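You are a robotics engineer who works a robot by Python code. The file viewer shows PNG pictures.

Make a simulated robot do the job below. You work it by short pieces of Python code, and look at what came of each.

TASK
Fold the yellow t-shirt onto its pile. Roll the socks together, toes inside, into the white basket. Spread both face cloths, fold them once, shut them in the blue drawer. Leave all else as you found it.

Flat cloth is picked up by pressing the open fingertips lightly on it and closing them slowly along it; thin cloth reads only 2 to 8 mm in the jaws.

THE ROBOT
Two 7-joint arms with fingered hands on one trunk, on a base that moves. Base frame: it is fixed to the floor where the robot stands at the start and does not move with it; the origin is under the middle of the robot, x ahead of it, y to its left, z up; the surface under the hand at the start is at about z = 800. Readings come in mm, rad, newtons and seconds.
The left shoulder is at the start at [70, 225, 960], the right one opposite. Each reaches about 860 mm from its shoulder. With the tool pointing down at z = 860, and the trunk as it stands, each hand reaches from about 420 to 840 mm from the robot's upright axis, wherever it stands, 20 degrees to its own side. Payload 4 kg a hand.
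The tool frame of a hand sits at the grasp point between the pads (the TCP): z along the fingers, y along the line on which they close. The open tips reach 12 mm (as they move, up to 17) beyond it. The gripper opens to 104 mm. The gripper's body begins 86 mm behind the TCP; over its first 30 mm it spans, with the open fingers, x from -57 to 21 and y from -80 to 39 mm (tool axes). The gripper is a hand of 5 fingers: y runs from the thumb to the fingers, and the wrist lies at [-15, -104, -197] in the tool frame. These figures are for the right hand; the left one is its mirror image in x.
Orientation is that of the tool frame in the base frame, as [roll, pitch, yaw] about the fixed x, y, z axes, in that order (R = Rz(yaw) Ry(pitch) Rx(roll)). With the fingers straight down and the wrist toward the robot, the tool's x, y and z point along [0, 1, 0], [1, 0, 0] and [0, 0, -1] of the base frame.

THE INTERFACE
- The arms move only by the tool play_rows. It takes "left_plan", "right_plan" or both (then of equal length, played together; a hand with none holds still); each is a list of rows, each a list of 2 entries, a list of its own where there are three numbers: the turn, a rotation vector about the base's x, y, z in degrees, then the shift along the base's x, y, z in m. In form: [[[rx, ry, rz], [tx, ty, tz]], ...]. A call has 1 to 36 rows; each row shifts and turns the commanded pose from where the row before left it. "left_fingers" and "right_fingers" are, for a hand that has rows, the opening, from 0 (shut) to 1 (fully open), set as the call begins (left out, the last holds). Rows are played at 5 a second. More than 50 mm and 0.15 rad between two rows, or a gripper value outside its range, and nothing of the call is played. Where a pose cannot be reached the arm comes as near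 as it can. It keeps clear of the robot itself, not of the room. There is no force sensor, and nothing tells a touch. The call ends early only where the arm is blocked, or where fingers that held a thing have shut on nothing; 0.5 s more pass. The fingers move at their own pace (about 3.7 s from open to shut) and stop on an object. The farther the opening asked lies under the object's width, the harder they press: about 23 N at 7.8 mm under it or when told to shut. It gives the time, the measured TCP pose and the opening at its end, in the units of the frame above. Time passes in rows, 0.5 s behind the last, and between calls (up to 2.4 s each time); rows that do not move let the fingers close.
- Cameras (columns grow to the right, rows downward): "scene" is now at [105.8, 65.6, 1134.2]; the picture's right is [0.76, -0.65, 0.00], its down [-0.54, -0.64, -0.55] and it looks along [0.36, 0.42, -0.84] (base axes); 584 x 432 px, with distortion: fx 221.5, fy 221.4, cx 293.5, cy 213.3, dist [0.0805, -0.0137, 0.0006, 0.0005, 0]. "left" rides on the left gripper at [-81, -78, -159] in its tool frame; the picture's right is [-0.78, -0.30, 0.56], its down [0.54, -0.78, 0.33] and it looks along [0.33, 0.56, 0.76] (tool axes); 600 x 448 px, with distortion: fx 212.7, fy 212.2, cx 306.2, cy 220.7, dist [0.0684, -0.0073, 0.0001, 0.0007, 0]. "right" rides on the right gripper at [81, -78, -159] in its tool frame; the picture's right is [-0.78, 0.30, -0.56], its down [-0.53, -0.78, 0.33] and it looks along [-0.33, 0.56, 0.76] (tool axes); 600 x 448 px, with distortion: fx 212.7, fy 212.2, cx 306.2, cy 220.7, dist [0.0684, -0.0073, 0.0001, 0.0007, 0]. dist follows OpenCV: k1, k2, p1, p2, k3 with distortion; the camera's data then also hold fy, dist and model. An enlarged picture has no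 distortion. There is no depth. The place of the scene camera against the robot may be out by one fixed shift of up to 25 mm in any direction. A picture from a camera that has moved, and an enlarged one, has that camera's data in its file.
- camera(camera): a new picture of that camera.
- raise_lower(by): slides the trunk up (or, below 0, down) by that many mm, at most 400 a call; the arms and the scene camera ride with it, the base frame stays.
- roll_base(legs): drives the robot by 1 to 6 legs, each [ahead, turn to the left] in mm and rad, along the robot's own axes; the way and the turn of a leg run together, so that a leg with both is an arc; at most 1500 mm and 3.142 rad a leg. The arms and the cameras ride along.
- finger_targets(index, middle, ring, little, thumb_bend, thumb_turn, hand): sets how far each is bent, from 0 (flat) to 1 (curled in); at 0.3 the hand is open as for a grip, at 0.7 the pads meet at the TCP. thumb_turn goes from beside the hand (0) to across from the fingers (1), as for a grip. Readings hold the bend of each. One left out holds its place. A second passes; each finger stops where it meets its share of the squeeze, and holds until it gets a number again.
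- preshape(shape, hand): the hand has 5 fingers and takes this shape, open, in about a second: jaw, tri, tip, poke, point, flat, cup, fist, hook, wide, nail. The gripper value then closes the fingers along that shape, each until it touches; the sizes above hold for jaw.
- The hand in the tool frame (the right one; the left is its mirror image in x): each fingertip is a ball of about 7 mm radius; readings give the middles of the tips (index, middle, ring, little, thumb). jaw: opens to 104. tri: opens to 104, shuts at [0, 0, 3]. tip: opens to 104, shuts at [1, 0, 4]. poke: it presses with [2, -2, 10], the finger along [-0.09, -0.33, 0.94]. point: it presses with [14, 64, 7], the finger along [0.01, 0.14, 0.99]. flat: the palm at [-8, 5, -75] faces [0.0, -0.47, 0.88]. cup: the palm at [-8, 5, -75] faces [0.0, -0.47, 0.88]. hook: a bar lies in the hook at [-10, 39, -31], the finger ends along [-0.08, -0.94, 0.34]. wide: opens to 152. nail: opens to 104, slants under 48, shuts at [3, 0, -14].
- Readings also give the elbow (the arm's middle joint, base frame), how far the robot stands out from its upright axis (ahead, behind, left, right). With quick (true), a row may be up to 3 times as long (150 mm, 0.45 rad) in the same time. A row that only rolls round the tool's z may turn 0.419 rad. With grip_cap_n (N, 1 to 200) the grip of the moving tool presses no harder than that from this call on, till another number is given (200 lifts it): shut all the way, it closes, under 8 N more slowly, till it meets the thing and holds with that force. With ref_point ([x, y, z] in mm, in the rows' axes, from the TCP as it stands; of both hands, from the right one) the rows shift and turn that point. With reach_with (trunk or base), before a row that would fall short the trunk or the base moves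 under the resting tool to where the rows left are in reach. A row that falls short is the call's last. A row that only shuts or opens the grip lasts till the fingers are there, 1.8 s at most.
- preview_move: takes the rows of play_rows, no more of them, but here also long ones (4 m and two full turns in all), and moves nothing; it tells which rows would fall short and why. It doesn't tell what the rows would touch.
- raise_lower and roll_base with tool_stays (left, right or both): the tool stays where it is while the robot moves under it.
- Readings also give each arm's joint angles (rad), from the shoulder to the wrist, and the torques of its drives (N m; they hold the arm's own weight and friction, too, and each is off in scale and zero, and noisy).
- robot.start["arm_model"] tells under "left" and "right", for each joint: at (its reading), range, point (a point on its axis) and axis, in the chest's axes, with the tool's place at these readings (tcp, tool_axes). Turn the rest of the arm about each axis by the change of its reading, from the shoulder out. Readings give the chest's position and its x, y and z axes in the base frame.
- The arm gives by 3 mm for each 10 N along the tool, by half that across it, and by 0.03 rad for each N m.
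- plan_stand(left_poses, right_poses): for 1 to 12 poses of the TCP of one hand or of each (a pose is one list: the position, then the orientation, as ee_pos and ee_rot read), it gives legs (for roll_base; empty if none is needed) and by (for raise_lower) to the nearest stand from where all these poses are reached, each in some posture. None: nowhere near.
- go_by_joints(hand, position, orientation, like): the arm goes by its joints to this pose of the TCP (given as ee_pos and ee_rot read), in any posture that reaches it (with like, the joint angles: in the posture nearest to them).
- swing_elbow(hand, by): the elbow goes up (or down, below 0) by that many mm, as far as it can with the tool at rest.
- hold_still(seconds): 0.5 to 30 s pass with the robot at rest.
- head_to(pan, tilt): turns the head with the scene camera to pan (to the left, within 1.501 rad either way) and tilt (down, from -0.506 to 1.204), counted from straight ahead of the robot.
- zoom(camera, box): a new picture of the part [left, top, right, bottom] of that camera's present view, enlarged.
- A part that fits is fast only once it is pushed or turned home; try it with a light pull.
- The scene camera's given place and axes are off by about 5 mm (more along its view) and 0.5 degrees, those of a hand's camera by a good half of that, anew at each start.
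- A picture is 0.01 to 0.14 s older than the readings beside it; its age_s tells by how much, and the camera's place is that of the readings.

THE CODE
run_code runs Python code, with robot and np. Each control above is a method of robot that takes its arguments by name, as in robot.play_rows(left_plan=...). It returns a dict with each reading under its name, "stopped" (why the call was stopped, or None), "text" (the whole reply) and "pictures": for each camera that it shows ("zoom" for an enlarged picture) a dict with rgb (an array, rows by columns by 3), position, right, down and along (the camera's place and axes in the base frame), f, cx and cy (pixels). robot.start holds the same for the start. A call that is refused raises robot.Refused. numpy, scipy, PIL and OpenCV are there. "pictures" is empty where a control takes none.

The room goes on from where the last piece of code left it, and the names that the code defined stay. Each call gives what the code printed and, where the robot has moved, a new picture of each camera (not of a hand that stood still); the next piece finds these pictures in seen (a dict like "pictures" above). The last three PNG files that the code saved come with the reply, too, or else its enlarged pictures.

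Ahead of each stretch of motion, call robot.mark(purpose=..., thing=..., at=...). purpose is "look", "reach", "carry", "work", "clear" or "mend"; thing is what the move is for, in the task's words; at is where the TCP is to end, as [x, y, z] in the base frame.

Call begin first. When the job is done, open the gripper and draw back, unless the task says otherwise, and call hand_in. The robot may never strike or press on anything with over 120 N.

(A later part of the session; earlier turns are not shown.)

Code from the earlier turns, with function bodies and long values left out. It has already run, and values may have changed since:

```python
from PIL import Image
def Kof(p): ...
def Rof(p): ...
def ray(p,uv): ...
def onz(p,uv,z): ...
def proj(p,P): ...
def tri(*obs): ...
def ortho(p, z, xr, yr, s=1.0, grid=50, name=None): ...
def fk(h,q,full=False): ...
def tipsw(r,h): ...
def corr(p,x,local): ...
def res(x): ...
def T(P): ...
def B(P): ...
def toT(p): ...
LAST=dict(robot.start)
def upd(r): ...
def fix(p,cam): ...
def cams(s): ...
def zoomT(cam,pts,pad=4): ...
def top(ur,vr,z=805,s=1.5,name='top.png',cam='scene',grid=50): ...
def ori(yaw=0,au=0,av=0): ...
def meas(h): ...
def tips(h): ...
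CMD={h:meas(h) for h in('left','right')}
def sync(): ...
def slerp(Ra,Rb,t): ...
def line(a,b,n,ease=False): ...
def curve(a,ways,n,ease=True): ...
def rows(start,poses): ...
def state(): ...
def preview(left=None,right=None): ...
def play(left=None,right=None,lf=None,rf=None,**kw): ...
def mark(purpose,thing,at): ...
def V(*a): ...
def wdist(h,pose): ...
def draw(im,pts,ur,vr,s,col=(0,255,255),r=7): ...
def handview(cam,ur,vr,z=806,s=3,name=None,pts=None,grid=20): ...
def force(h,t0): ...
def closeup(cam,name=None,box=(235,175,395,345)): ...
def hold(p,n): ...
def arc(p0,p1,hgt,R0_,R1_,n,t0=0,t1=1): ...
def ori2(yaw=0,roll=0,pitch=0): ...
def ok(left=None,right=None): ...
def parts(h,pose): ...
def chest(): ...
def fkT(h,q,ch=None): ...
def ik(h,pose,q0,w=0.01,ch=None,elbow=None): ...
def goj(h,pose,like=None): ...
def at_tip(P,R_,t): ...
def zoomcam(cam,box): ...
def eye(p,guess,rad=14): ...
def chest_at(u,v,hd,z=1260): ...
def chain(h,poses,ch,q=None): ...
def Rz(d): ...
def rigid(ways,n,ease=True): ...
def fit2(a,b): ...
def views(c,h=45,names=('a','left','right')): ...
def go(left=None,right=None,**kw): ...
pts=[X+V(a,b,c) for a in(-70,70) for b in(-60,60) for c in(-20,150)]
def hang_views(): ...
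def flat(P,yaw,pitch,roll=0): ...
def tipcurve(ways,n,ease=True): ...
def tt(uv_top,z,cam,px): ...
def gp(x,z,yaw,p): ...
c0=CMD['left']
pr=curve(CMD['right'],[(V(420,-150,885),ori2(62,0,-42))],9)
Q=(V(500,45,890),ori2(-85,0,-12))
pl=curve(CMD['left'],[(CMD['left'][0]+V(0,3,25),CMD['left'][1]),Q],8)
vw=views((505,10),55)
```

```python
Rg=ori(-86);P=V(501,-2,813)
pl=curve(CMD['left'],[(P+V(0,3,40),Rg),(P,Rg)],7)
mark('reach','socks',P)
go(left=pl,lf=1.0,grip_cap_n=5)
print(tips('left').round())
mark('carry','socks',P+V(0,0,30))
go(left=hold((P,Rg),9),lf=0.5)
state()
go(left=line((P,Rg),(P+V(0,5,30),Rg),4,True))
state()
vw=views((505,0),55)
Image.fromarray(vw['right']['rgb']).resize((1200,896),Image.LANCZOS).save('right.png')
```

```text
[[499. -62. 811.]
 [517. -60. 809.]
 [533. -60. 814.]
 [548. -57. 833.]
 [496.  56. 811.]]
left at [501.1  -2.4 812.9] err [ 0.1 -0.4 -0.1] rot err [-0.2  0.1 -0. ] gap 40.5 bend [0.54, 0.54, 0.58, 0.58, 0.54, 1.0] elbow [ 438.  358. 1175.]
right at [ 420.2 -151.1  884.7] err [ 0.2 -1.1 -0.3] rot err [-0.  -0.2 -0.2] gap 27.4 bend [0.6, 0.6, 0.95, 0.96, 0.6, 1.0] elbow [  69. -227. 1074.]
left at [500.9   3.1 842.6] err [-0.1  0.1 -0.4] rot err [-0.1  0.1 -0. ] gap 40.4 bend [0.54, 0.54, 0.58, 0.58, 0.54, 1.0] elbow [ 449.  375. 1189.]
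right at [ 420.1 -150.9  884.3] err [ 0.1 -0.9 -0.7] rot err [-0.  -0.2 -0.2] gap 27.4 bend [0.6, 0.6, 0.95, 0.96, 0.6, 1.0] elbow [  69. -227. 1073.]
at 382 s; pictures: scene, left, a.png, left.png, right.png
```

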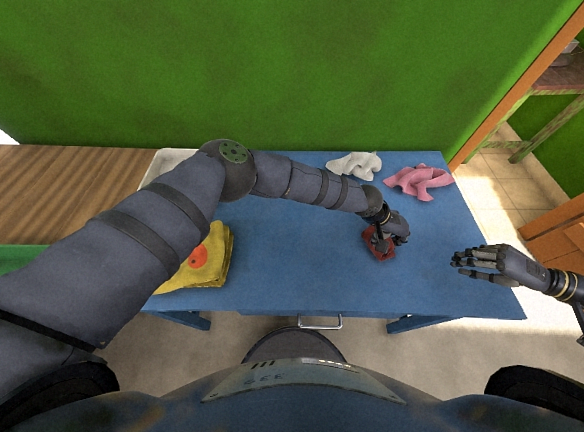

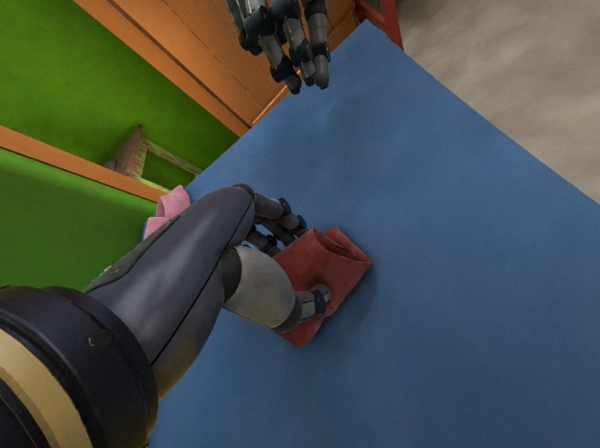

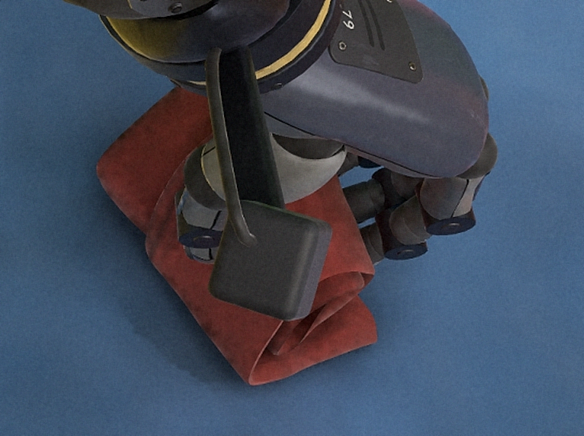

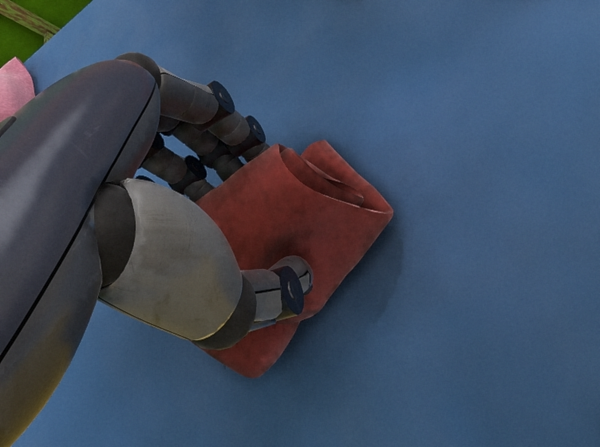

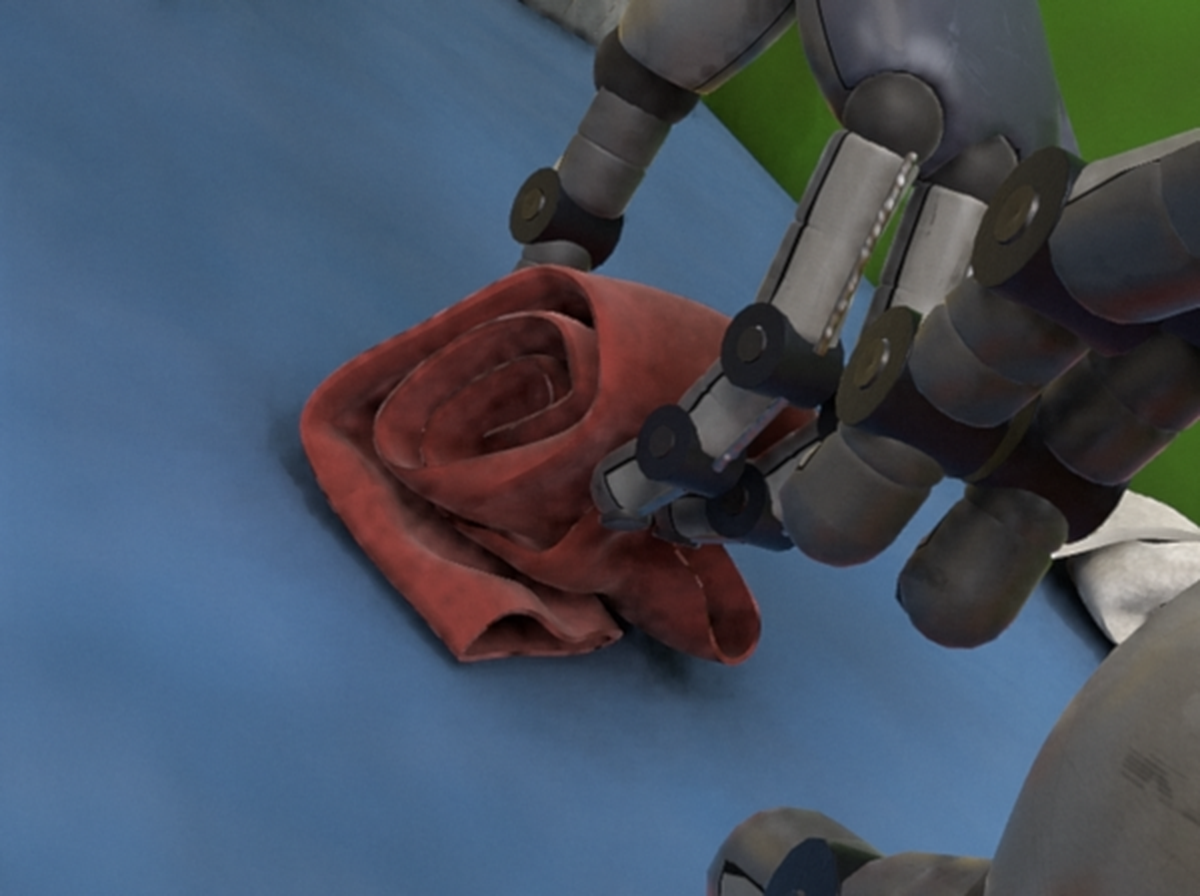

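```python
Q=(V(590,330,965),ori2(-50,0,20))
pl=curve(CMD['left'],[(V(505,40,900),ori2(-82,0,5)),Q],14)
mark('carry','socks',Q[0])
go(left=pl,lf=0.33)
state()
pts=[Q[0]+V(a,b,c) for a in(-70,70) for b in(-70,70) for c in(-110,40)]
for cam,n in(('scene','a'),('left','left'),('right','right')):
    p=zoomT(cam,pts);Image.fromarray(p['rgb']).save(n+'.png');vw[cam]=p
```

```text
STOPPED stopped in row 6 (left hand): the held thing left the tool; the commanded pose is now the measured one
clock: 384.0
left_ee_pos: [436.7, 287.5, 924.4]
left_ee_rot: [-2.995, 0.014, 0.672]
left_finger_gap: 34.2
left_shape: jaw
left_bend: [0.57, 0.57, 0.57, 0.57, 0.57, 1.0]
left_fingertips: [[-6.0, 23.7, 4.2], [11.3, 23.9, 4.5], [26.6, 24.3, 1.5], [42.7, 25.8, -12.9], [0.1, -24.8, 3.2]]
left_joint angles: [1.415, -0.005, -1.784, 1.473, 1.328, -0.859, 0.244]
left_joint torques: [13.88, -2.79, 8.41, 0.07, 0.09, 0.66, -0.06]
left_elbow: [248.0, 614.0, 1206.0]
right_ee_pos: [445.3, 28.6, 885.3]
right_ee_rot: [2.407, 0.004, 3.058]
right_finger_gap: 27.4
right_shape: tri
right_bend: [0.6, 0.6, 0.95, 0.9
left at [514.8  91.1 924.4] err [ -75.2 -238.9  -40.6] rot err [-10.7  -4.7 -24.6] gap 34.2 bend [0.57, 0.57, 0.57, 0.57, 0.57, 1.0] elbow [ 471.  466. 1206.]
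right at [ 420.2 -150.   885.3] err [ 0.2 -0.   0.3] rot err [-0.  -0.2 -0.1] gap 27.4 bend [0.6, 0.6, 0.95, 0.96, 0.6, 1.0] elbow [  69. -227. 1075.]
Traceback (most recent call last):
  File "code133", line 4, in <module>
    go(left=pl,lf=0.33)
    ~~^^^^^^^^^^^^^^^^^
  File "code87", line 5, in go
    return play(left,right,**kw)
  File "code11", line 51, in play
    if r['stopped']: print(r['text'][:600]);state();raise RuntimeError('stopped')
                                                    ^^^^^^^^^^^^^^^^^^^^^^^^^^^^^
RuntimeError: stopped
at 384 s; pictures: scene, left
```

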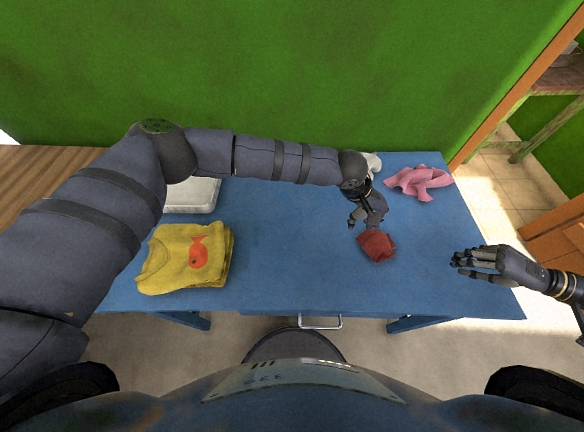

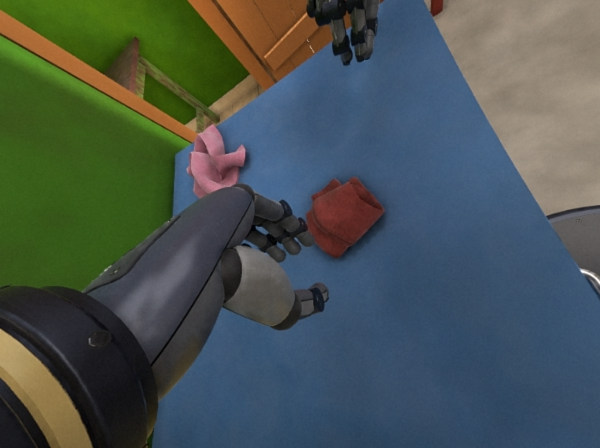

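```python
sync()
vw=views((505,15),55)
p=top((420,620),(-110,130),z=815,s=4,name='top.png',grid=20)
Image.fromarray(vw['right']['rgb']).resize((1200,896),Image.LANCZOS).save('right.png')
Image.fromarray(vw['left']['rgb']).resize((1200,896),Image.LANCZOS).save('left.png')
```

```text
at 384 s; pictures: top.png, right.png, left.png
```

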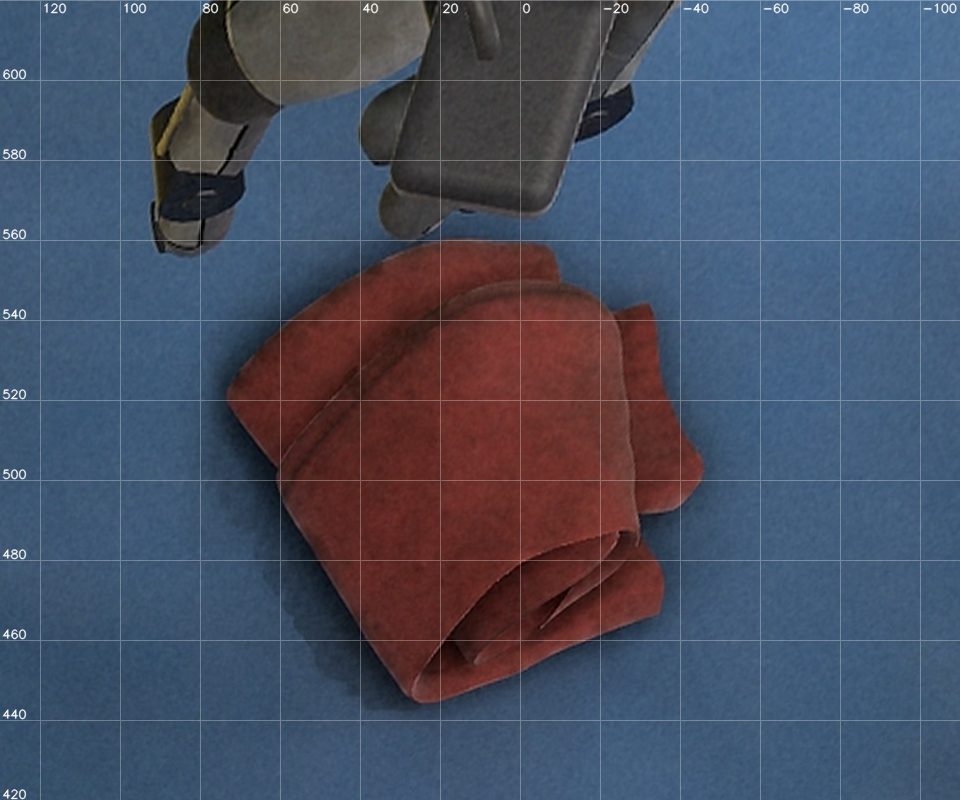

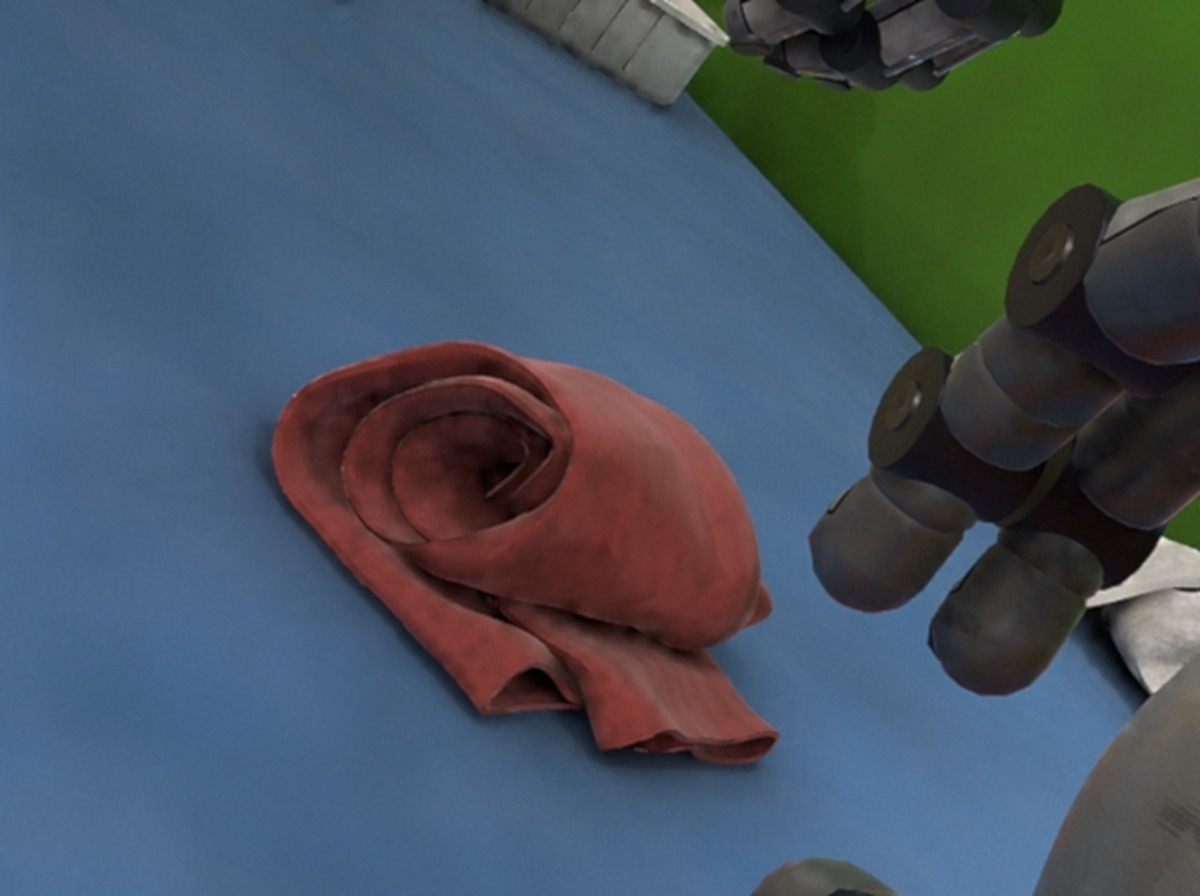

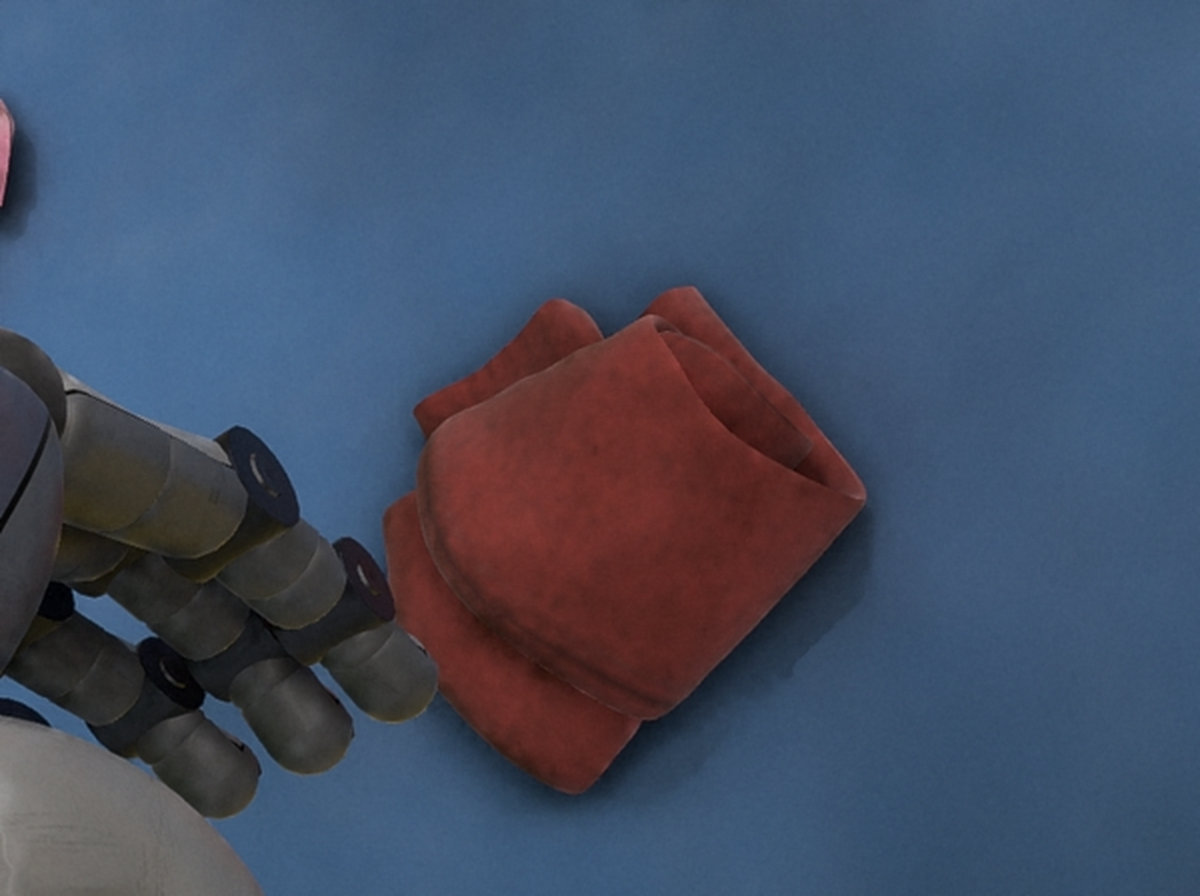

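```python
Ra=ori2(-82,0,12);Rb=ori2(-82,0,22)
A1=at_tip((514,-60,808),Ra,V(11,59,4))
A2=at_tip((506,-12,807.5),Rb,V(11,13,4))
pl=curve(CMD['left'],[(A1[0]+V(0,12,50),Ra),A1],9)
pl2=line(A1,A2,16)
print(A1[0],A2[0],ok(left=pl+pl2))
```

```text
[495.19101585  -5.20538555 824.17938016] [493.63808421  -3.07866056 816.07862113] ["left hand would fall short: row 7, 8, 9 (row 7: the arm would meet the robot's body; short by 12.0 mm and 0.0 rad; no clear posture reaches the last pose from here; it do"]
at 384 s; pictures: scene
```

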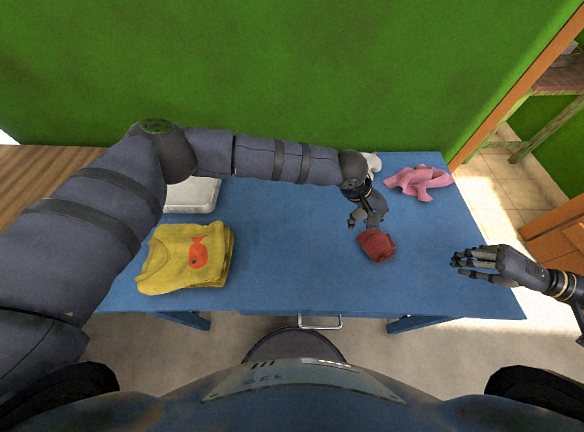

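```python
mark('mend','socks',A1[0])
upd(robot.roll_base(legs=[[0,-0.3]],tool_stays='both'))
state();sync()
pl=curve(CMD['left'],[(A1[0]+V(0,14,58),Ra),A1],12)
print(ok(left=pl+pl2))
go(left=pl[:7],lf=1.0,grip_cap_n=15)
go(left=hold(pl[6],3)+pl[7:]) if LAST['left_finger_gap']<95 else go(left=pl[7:])
state();print(tips('left').round())
vw=views((505,10),55)
```

```text
left at [515.5  92.3 924.6] err [0.7 1.1 0.2] rot err [0.1 0.1 0.1] gap 34.2 bend [0.57, 0.57, 0.57, 0.57, 0.57, 1.0] elbow [ 536.  467. 1216.]
right at [ 422.1 -149.3  884.5] err [ 1.8  0.7 -0.8] rot err [-0.1  0.1  0.1] gap 27.4 bend [0.6, 0.6, 0.95, 0.96, 0.6, 1.0] elbow [  61. -217. 1034.]
['every row is in reach']
left at [495.   -5.2 824.6] err [-0.2  0.   0.4] rot err [-0.   0.1 -0.1] gap 98.5 bend [0.3, 0.3, 0.3, 0.32, 0.34, 0.97] elbow [ 500.  347. 1151.]
right at [ 422.  -149.4  884.6] err [-0.  -0.1  0.1] rot err [0. 0. 0.] gap 27.4 bend [0.6, 0.6, 0.95, 0.96, 0.6, 1.0] elbow [  61. -217. 1034.]
[[497. -63. 809.]
 [514. -60. 808.]
 [531. -59. 812.]
 [546. -57. 830.]
 [487.  53. 837.]]
at 391 s; pictures: scene, left, a.png, left.png, right.png
```

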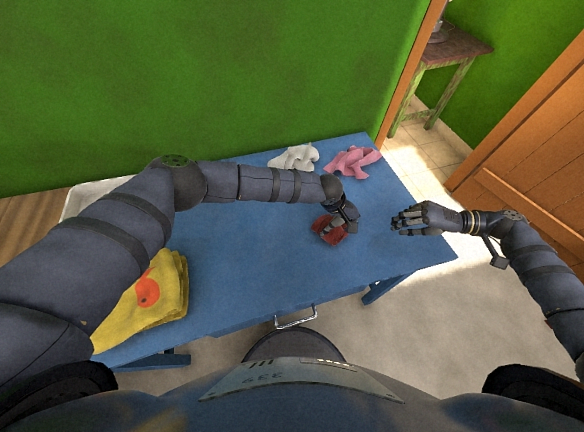

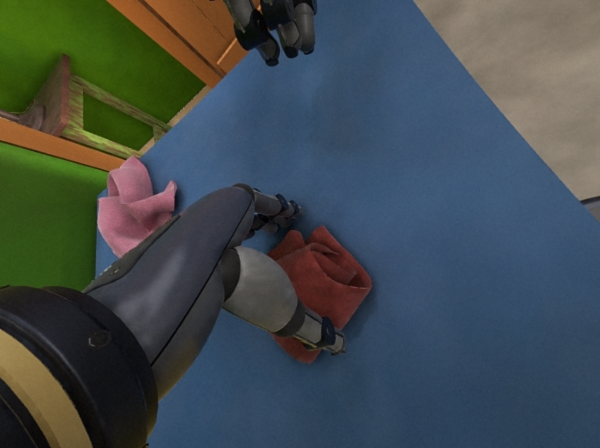

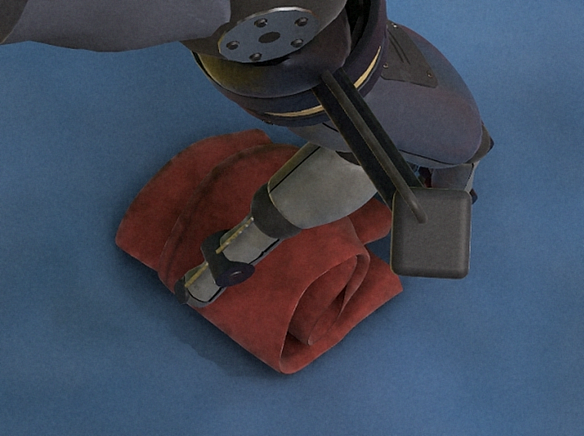

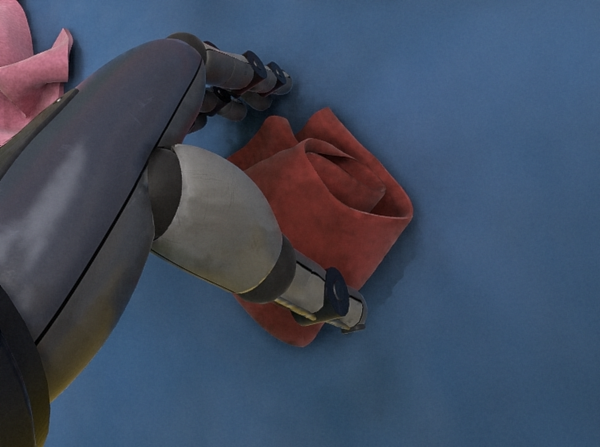

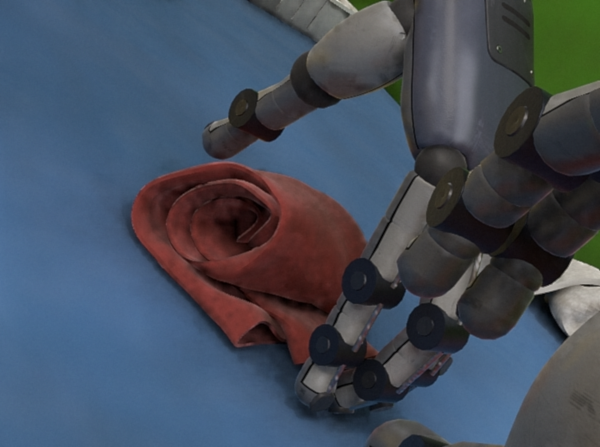

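```python
A2=at_tip((506,-6,808),Rb,V(11,13,4))
pl2=line(CMD['left'],A2,16)+hold(A2,2)
mark('mend','socks',A2[0])
go(left=pl2,lf=0)
state();print(tips('left').round())
Q=(A2[0]+V(0,8,35),ori2(-82,0,25))
go(left=line(A2,Q,4,True))
state()
vw=views((505,10),55)
Image.fromarray(vw['right']['rgb']).resize((1200,896),Image.LANCZOS).save('right.png')
```

```text
left at [493.4   2.3 816.6] err [-0.2 -0.7  0. ] rot err [-0.2 -0.3  0.2] gap 10.9 bend [0.68, 0.7, 0.71, 0.44, 0.6, 1.0] elbow [ 477.  328. 1115.]
right at [ 422.  -149.6  884.6] err [-0.1 -0.3  0.1] rot err [0. 0. 0.] gap 27.4 bend [0.6, 0.6, 0.95, 0.96, 0.6, 1.0] elbow [  61. -217. 1034.]
[[489.  -6. 809.]
 [505.   1. 810.]
 [521.   5. 815.]
 [542. -36. 813.]
 [490.  23. 822.]]
left at [492.9  10.5 851.1] err [-0.7 -0.4 -0.5] rot err [-0.3 -0.2  0.1] gap 5.0 bend [0.7, 0.71, 0.71, 0.46, 0.62, 1.0] elbow [ 485.  330. 1131.]
right at [ 422.1 -149.5  884.6] err [ 0.  -0.2  0.1] rot err [0. 0. 0.] gap 27.4 bend [0.6, 0.6, 0.95, 0.96, 0.6, 1.0] elbow [  61. -217. 1034.]
at 396 s; pictures: scene, left, a.png, left.png, right.png
```

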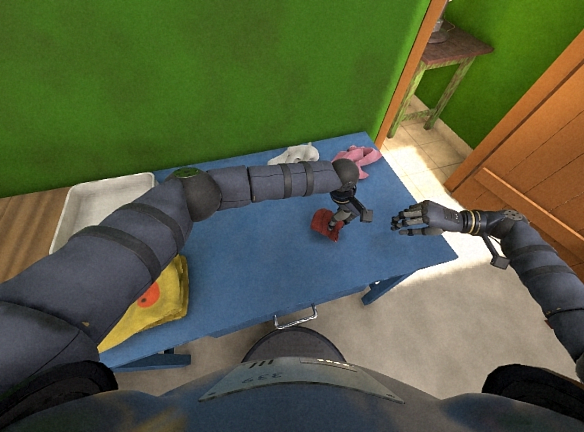

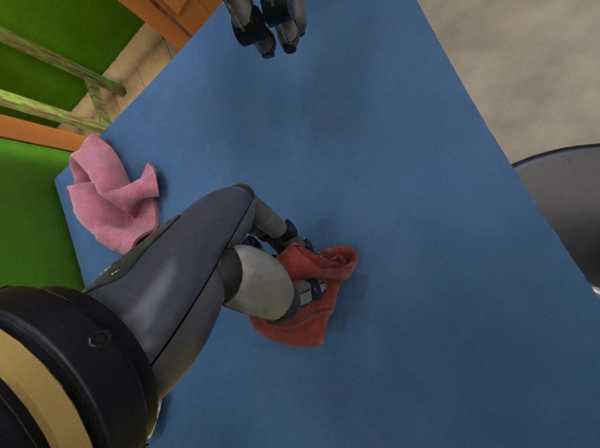

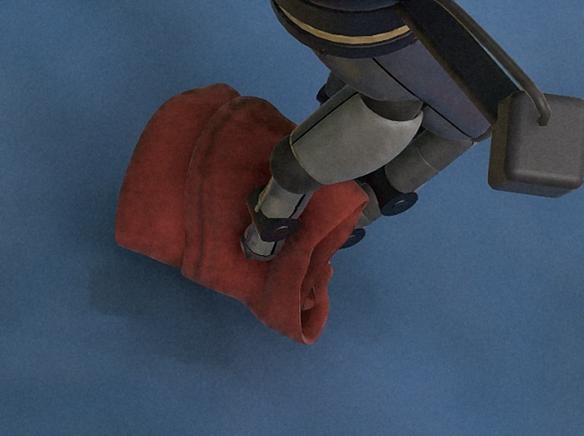

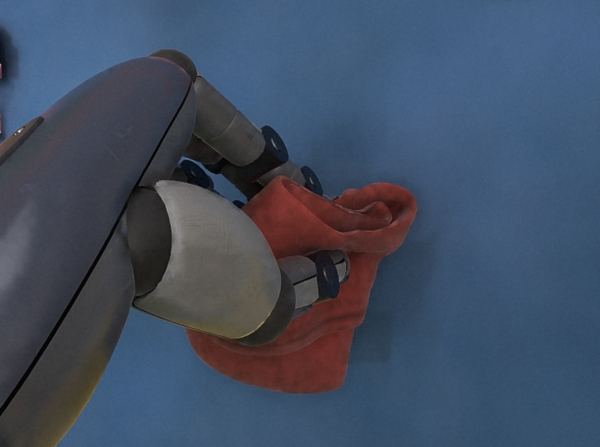

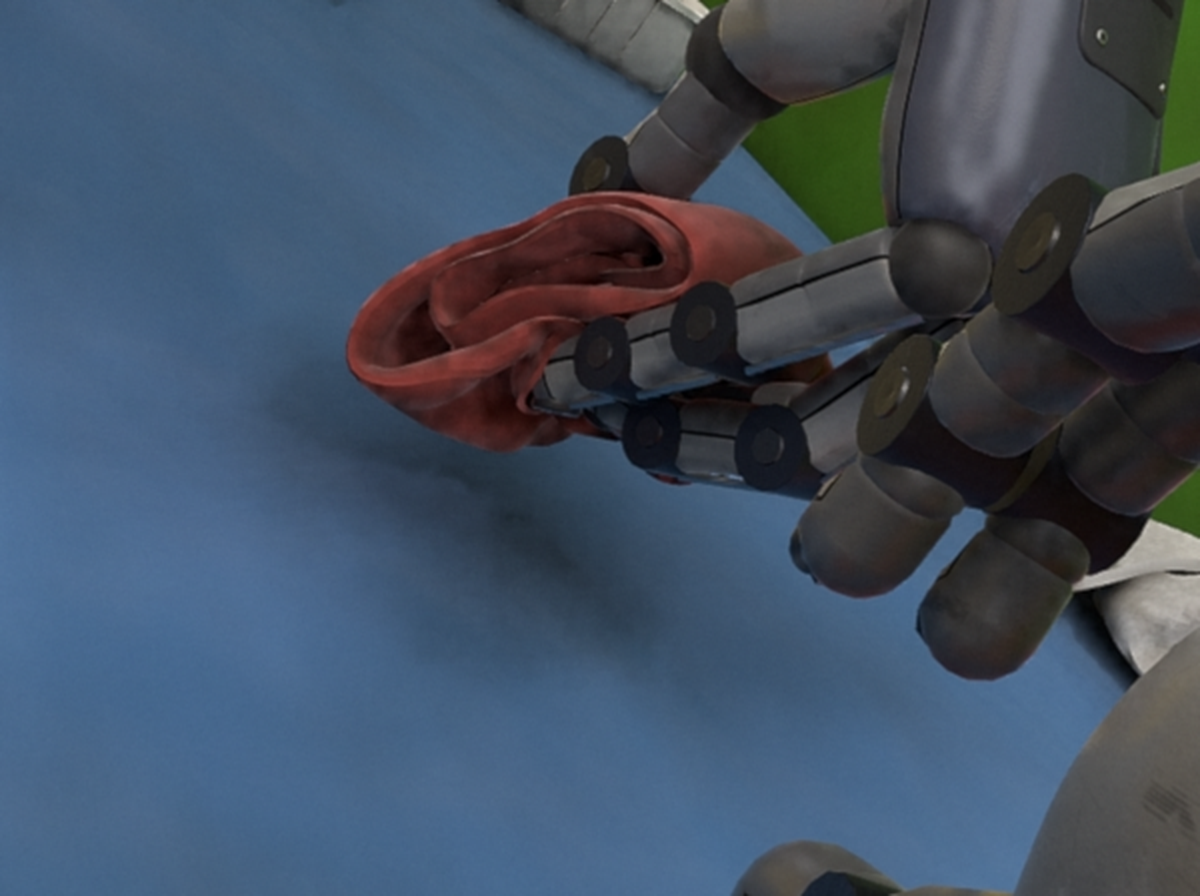

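```python
mark('carry','socks',V(690,690,950))
go(left=curve(CMD['left'],[(V(500,90,935),ori2(-88,0,28))],6))
upd(robot.roll_base(legs=[[0,0.3]]));sync();state()
Q=(V(690,690,945),ori2(-90,0,42))
pl=curve(CMD['left'],[(V(610,450,965),ori2(-85,0,35)),Q],16)
print(wdist('left',Q),ok(left=pl+line(Q,(V(690,700,825),ori2(-90,0,55)),6)))
go(left=pl)
state()
top((580,960),(500,840),z=803,s=2.5,name='top.png',grid=20)
p=robot.camera(camera='left')['pictures']['left'];Image.fromarray(p['rgb']).resize((1200,896),Image.LANCZOS).save('left.png');pL=fix(p,'left')
```

```text
left at [530.  220.3 934. ] err [0. 0. 0.] rot err [0. 0. 0.] gap 3.1 bend [0.7, 0.71, 0.71, 0.45, 0.62, 1.0] elbow [ 462.  523. 1174.]
right at [526.2 -30.7 884.7] err [0. 0. 0.] rot err [0. 0. 0.] gap 27.4 bend [0.6, 0.6, 0.95, 0.96, 0.6, 1.0] elbow [ 201. -201. 1033.]
580 ['every row is in reach']
left at [689.5 689.9 945.2] err [-0.5 -0.1  0.2] rot err [ 0.2 -0.2  0.3] gap 3.1 bend [0.7, 0.71, 0.71, 0.45, 0.62, 1.0] elbow [ 401.  686. 1211.]
right at [526.  -31.  884.5] err [-0.2 -0.2 -0.2] rot err [0. 0. 0.] gap 27.4 bend [0.6, 0.6, 0.95, 0.96, 0.6, 1.0] elbow [ 201. -201. 1033.]
at 404 s; pictures: scene, right, left, top.png, left.png
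```

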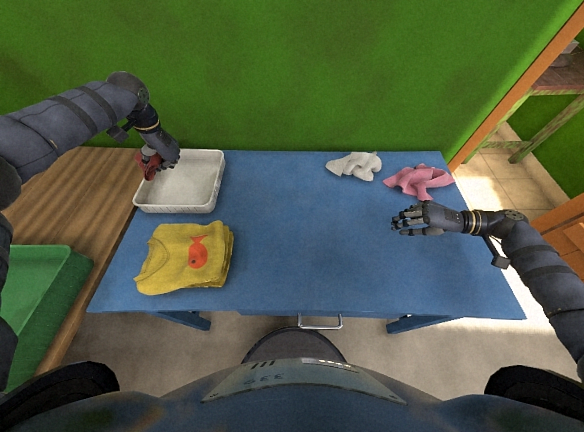

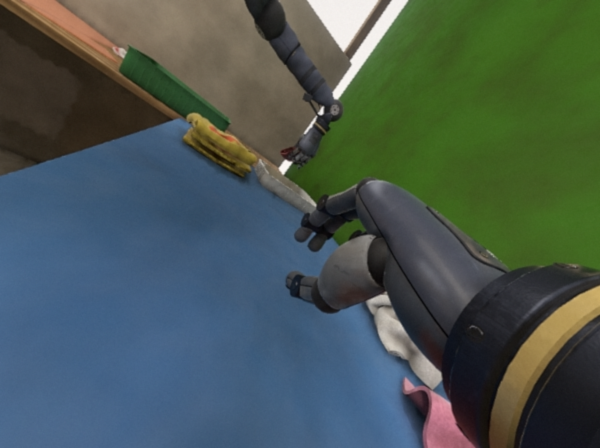

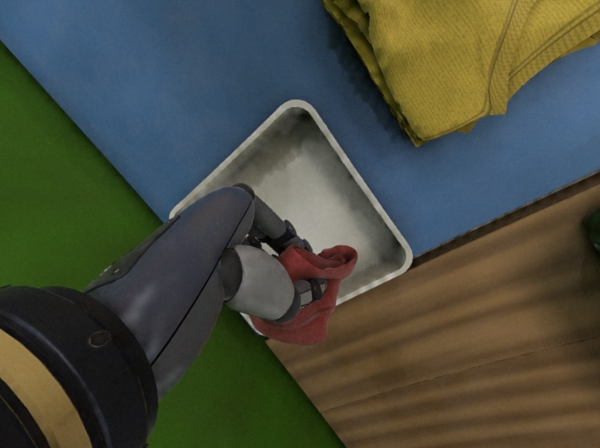

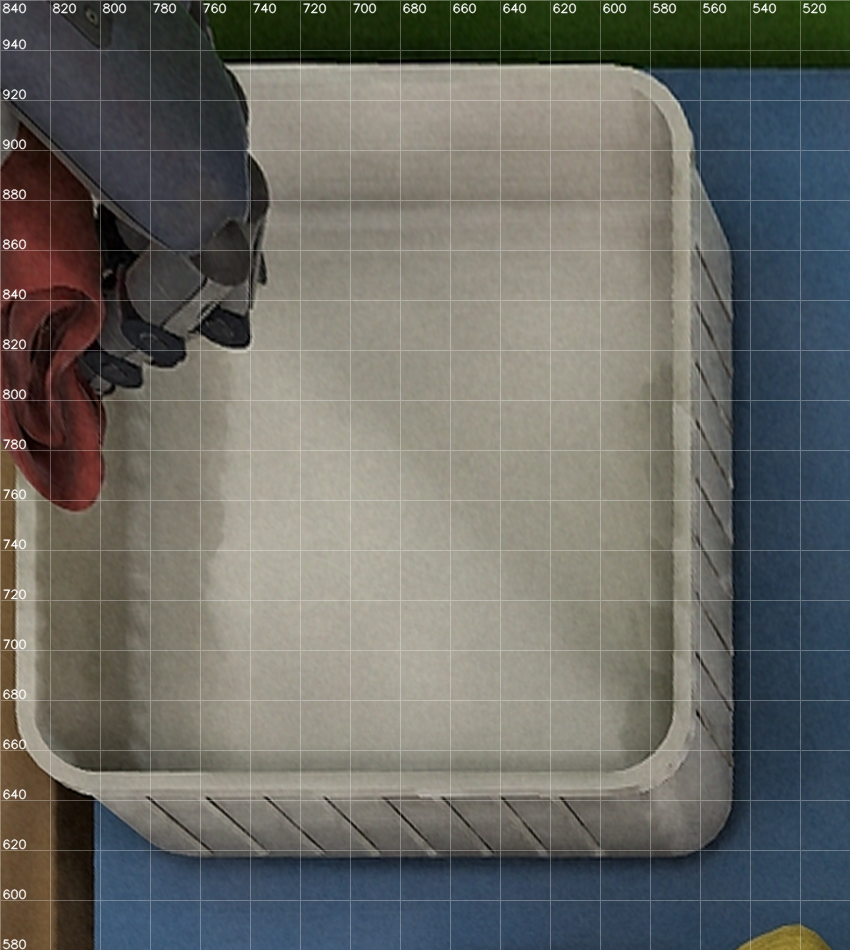

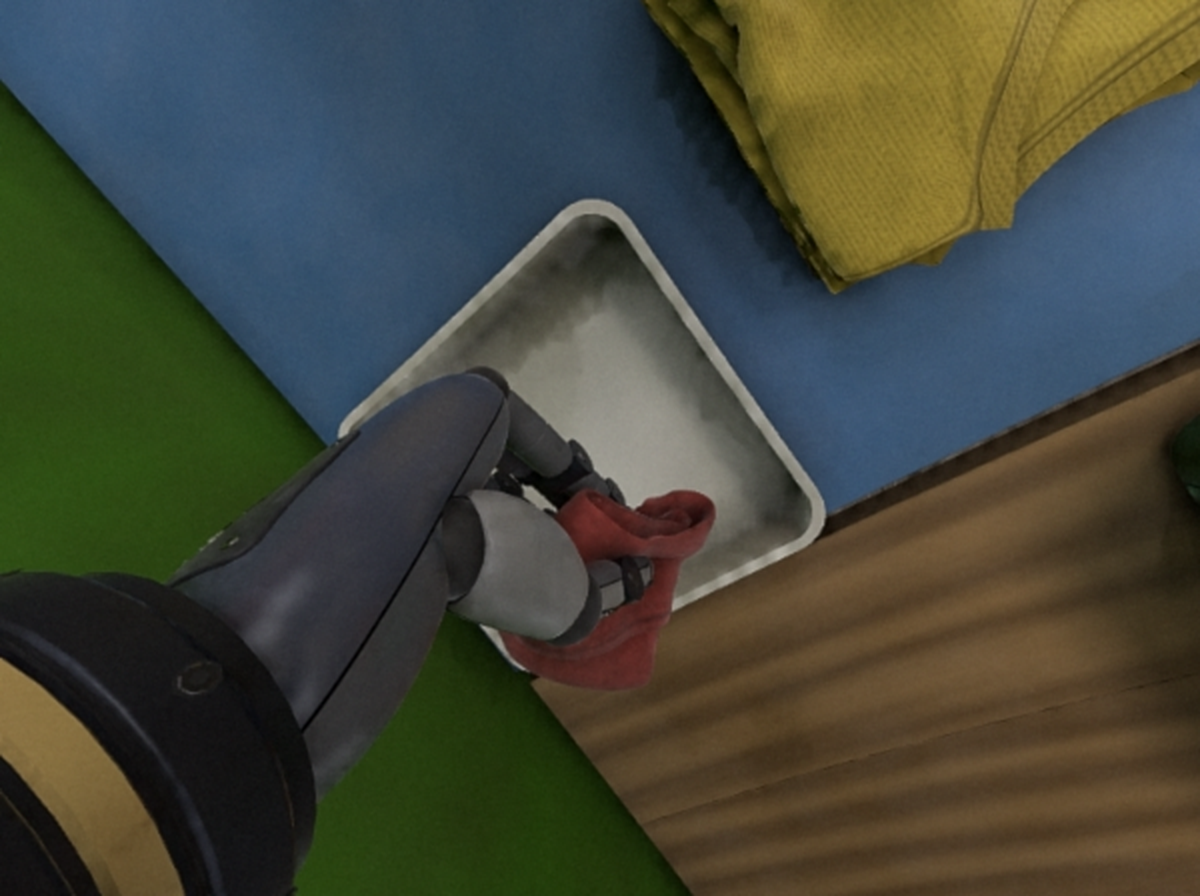

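```python
Q=(V(700,702,837),ori2(-90,0,55))
mark('carry','socks',Q[0])
go(left=curve(CMD['left'],[(V(696,698,880),ori2(-90,0,52)),Q],8))
state();print(tips('left').round())
mark('clear','socks',V(690,640,930))
go(left=hold(Q,6),lf=0.38)
state();print(tips('left').round())
vw=views((715,700),55)
```

```text
left at [699.5 701.3 837.7] err [-0.5 -0.7  0.7] rot err [-0.1  0.1  0.2] gap 3.0 bend [0.7, 0.71, 0.71, 0.45, 0.62, 1.0] elbow [ 428.  618. 1155.]
right at [526.  -31.2 884.4] err [-0.2 -0.5 -0.3] rot err [0. 0. 0.] gap 27.4 bend [0.6, 0.6, 0.95, 0.96, 0.6, 1.0] elbow [ 201. -201. 1033.]
[[696. 703. 834.]
 [710. 702. 833.]
 [727. 701. 836.]
 [742. 669. 812.]
 [699. 714. 851.]]
left at [699.4 702.7 839.9] err [-0.6  0.7  2.9] rot err [-0.  -0.2  0.2] gap 39.8 bend [0.54, 0.56, 0.55, 0.55, 0.54, 1.0] elbow [ 428.  619. 1156.]
right at [525.5 -31.1 884.7] err [-0.7 -0.4  0. ] rot err [0. 0. 0.] gap 27.4 bend [0.6, 0.6, 0.95, 0.96, 0.6, 1.0] elbow [ 201. -201. 1033.]
[[694. 690. 815.]
 [710. 691. 816.]
 [728. 687. 817.]
 [743. 677. 823.]
 [699. 721. 861.]]
at 409 s; pictures: scene, left, a.png, left.png, right.png
```

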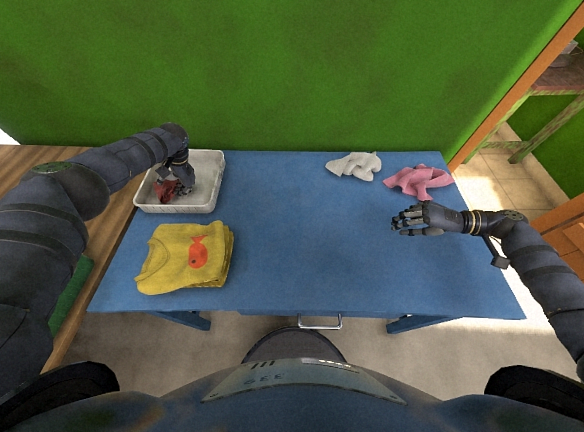

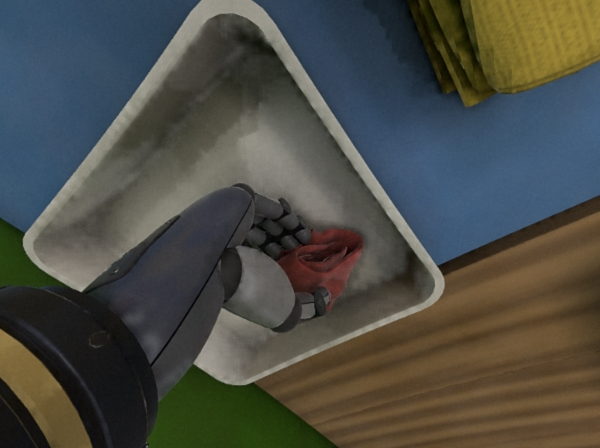

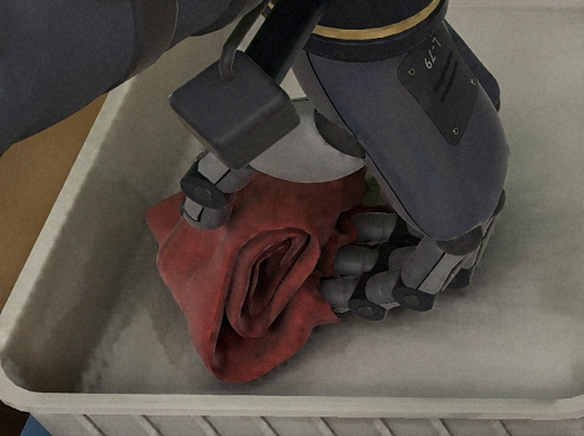

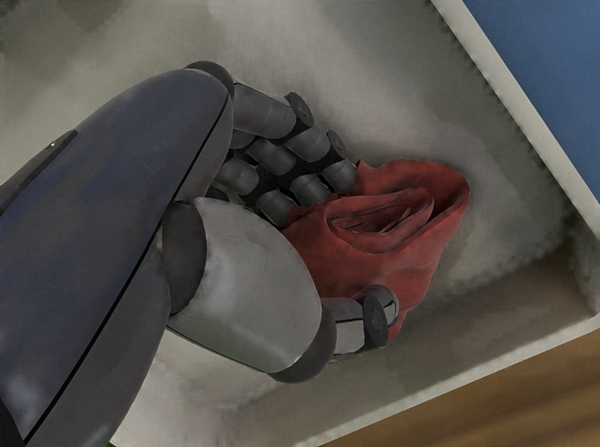

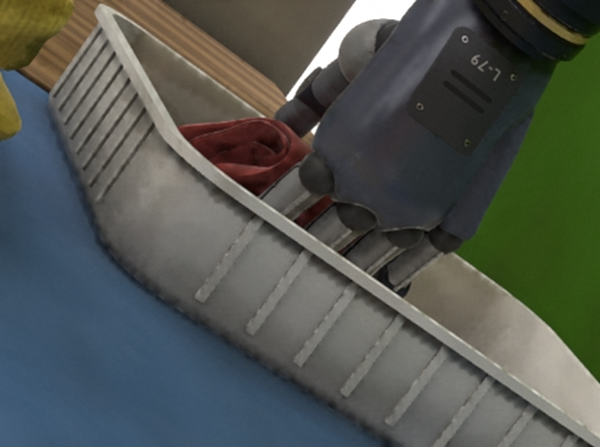

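```python
pl=line(CMD['left'],(V(700,700,843),ori2(-90,0,54)),1)
pl+=curve(pl[-1],[(V(700,675,843),ori2(-90,0,46)),(V(699,650,850),ori2(-90,0,38)),(V(695,635,890),ori2(-86,0,28)),(V(670,590,945),ori2(-70,0,10))],16)
mark('clear','socks',pl[-1][0])
go(left=pl)
state()
vw=views((715,700),55)
Image.fromarray(vw['scene']['rgb']).resize((1168,872),Image.LANCZOS).save('a.png')
Image.fromarray(vw['left']['rgb']).resize((1200,896),Image.LANCZOS).save('left.png')
```

```text
left at [669.4 588.5 945.2] err [-0.6 -1.5  0.2] rot err [0.3 0.1 0.1] gap 40.4 bend [0.55, 0.55, 0.55, 0.55, 0.54, 1.0] elbow [ 358.  724. 1185.]
right at [526.1 -30.9 884.5] err [-0.1 -0.2 -0.2] rot err [0. 0. 0.] gap 27.4 bend [0.6, 0.6, 0.95, 0.96, 0.6, 1.0] elbow [ 201. -201. 1033.]
at 413 s; pictures: scene, left, right.png, a.png, left.png
```

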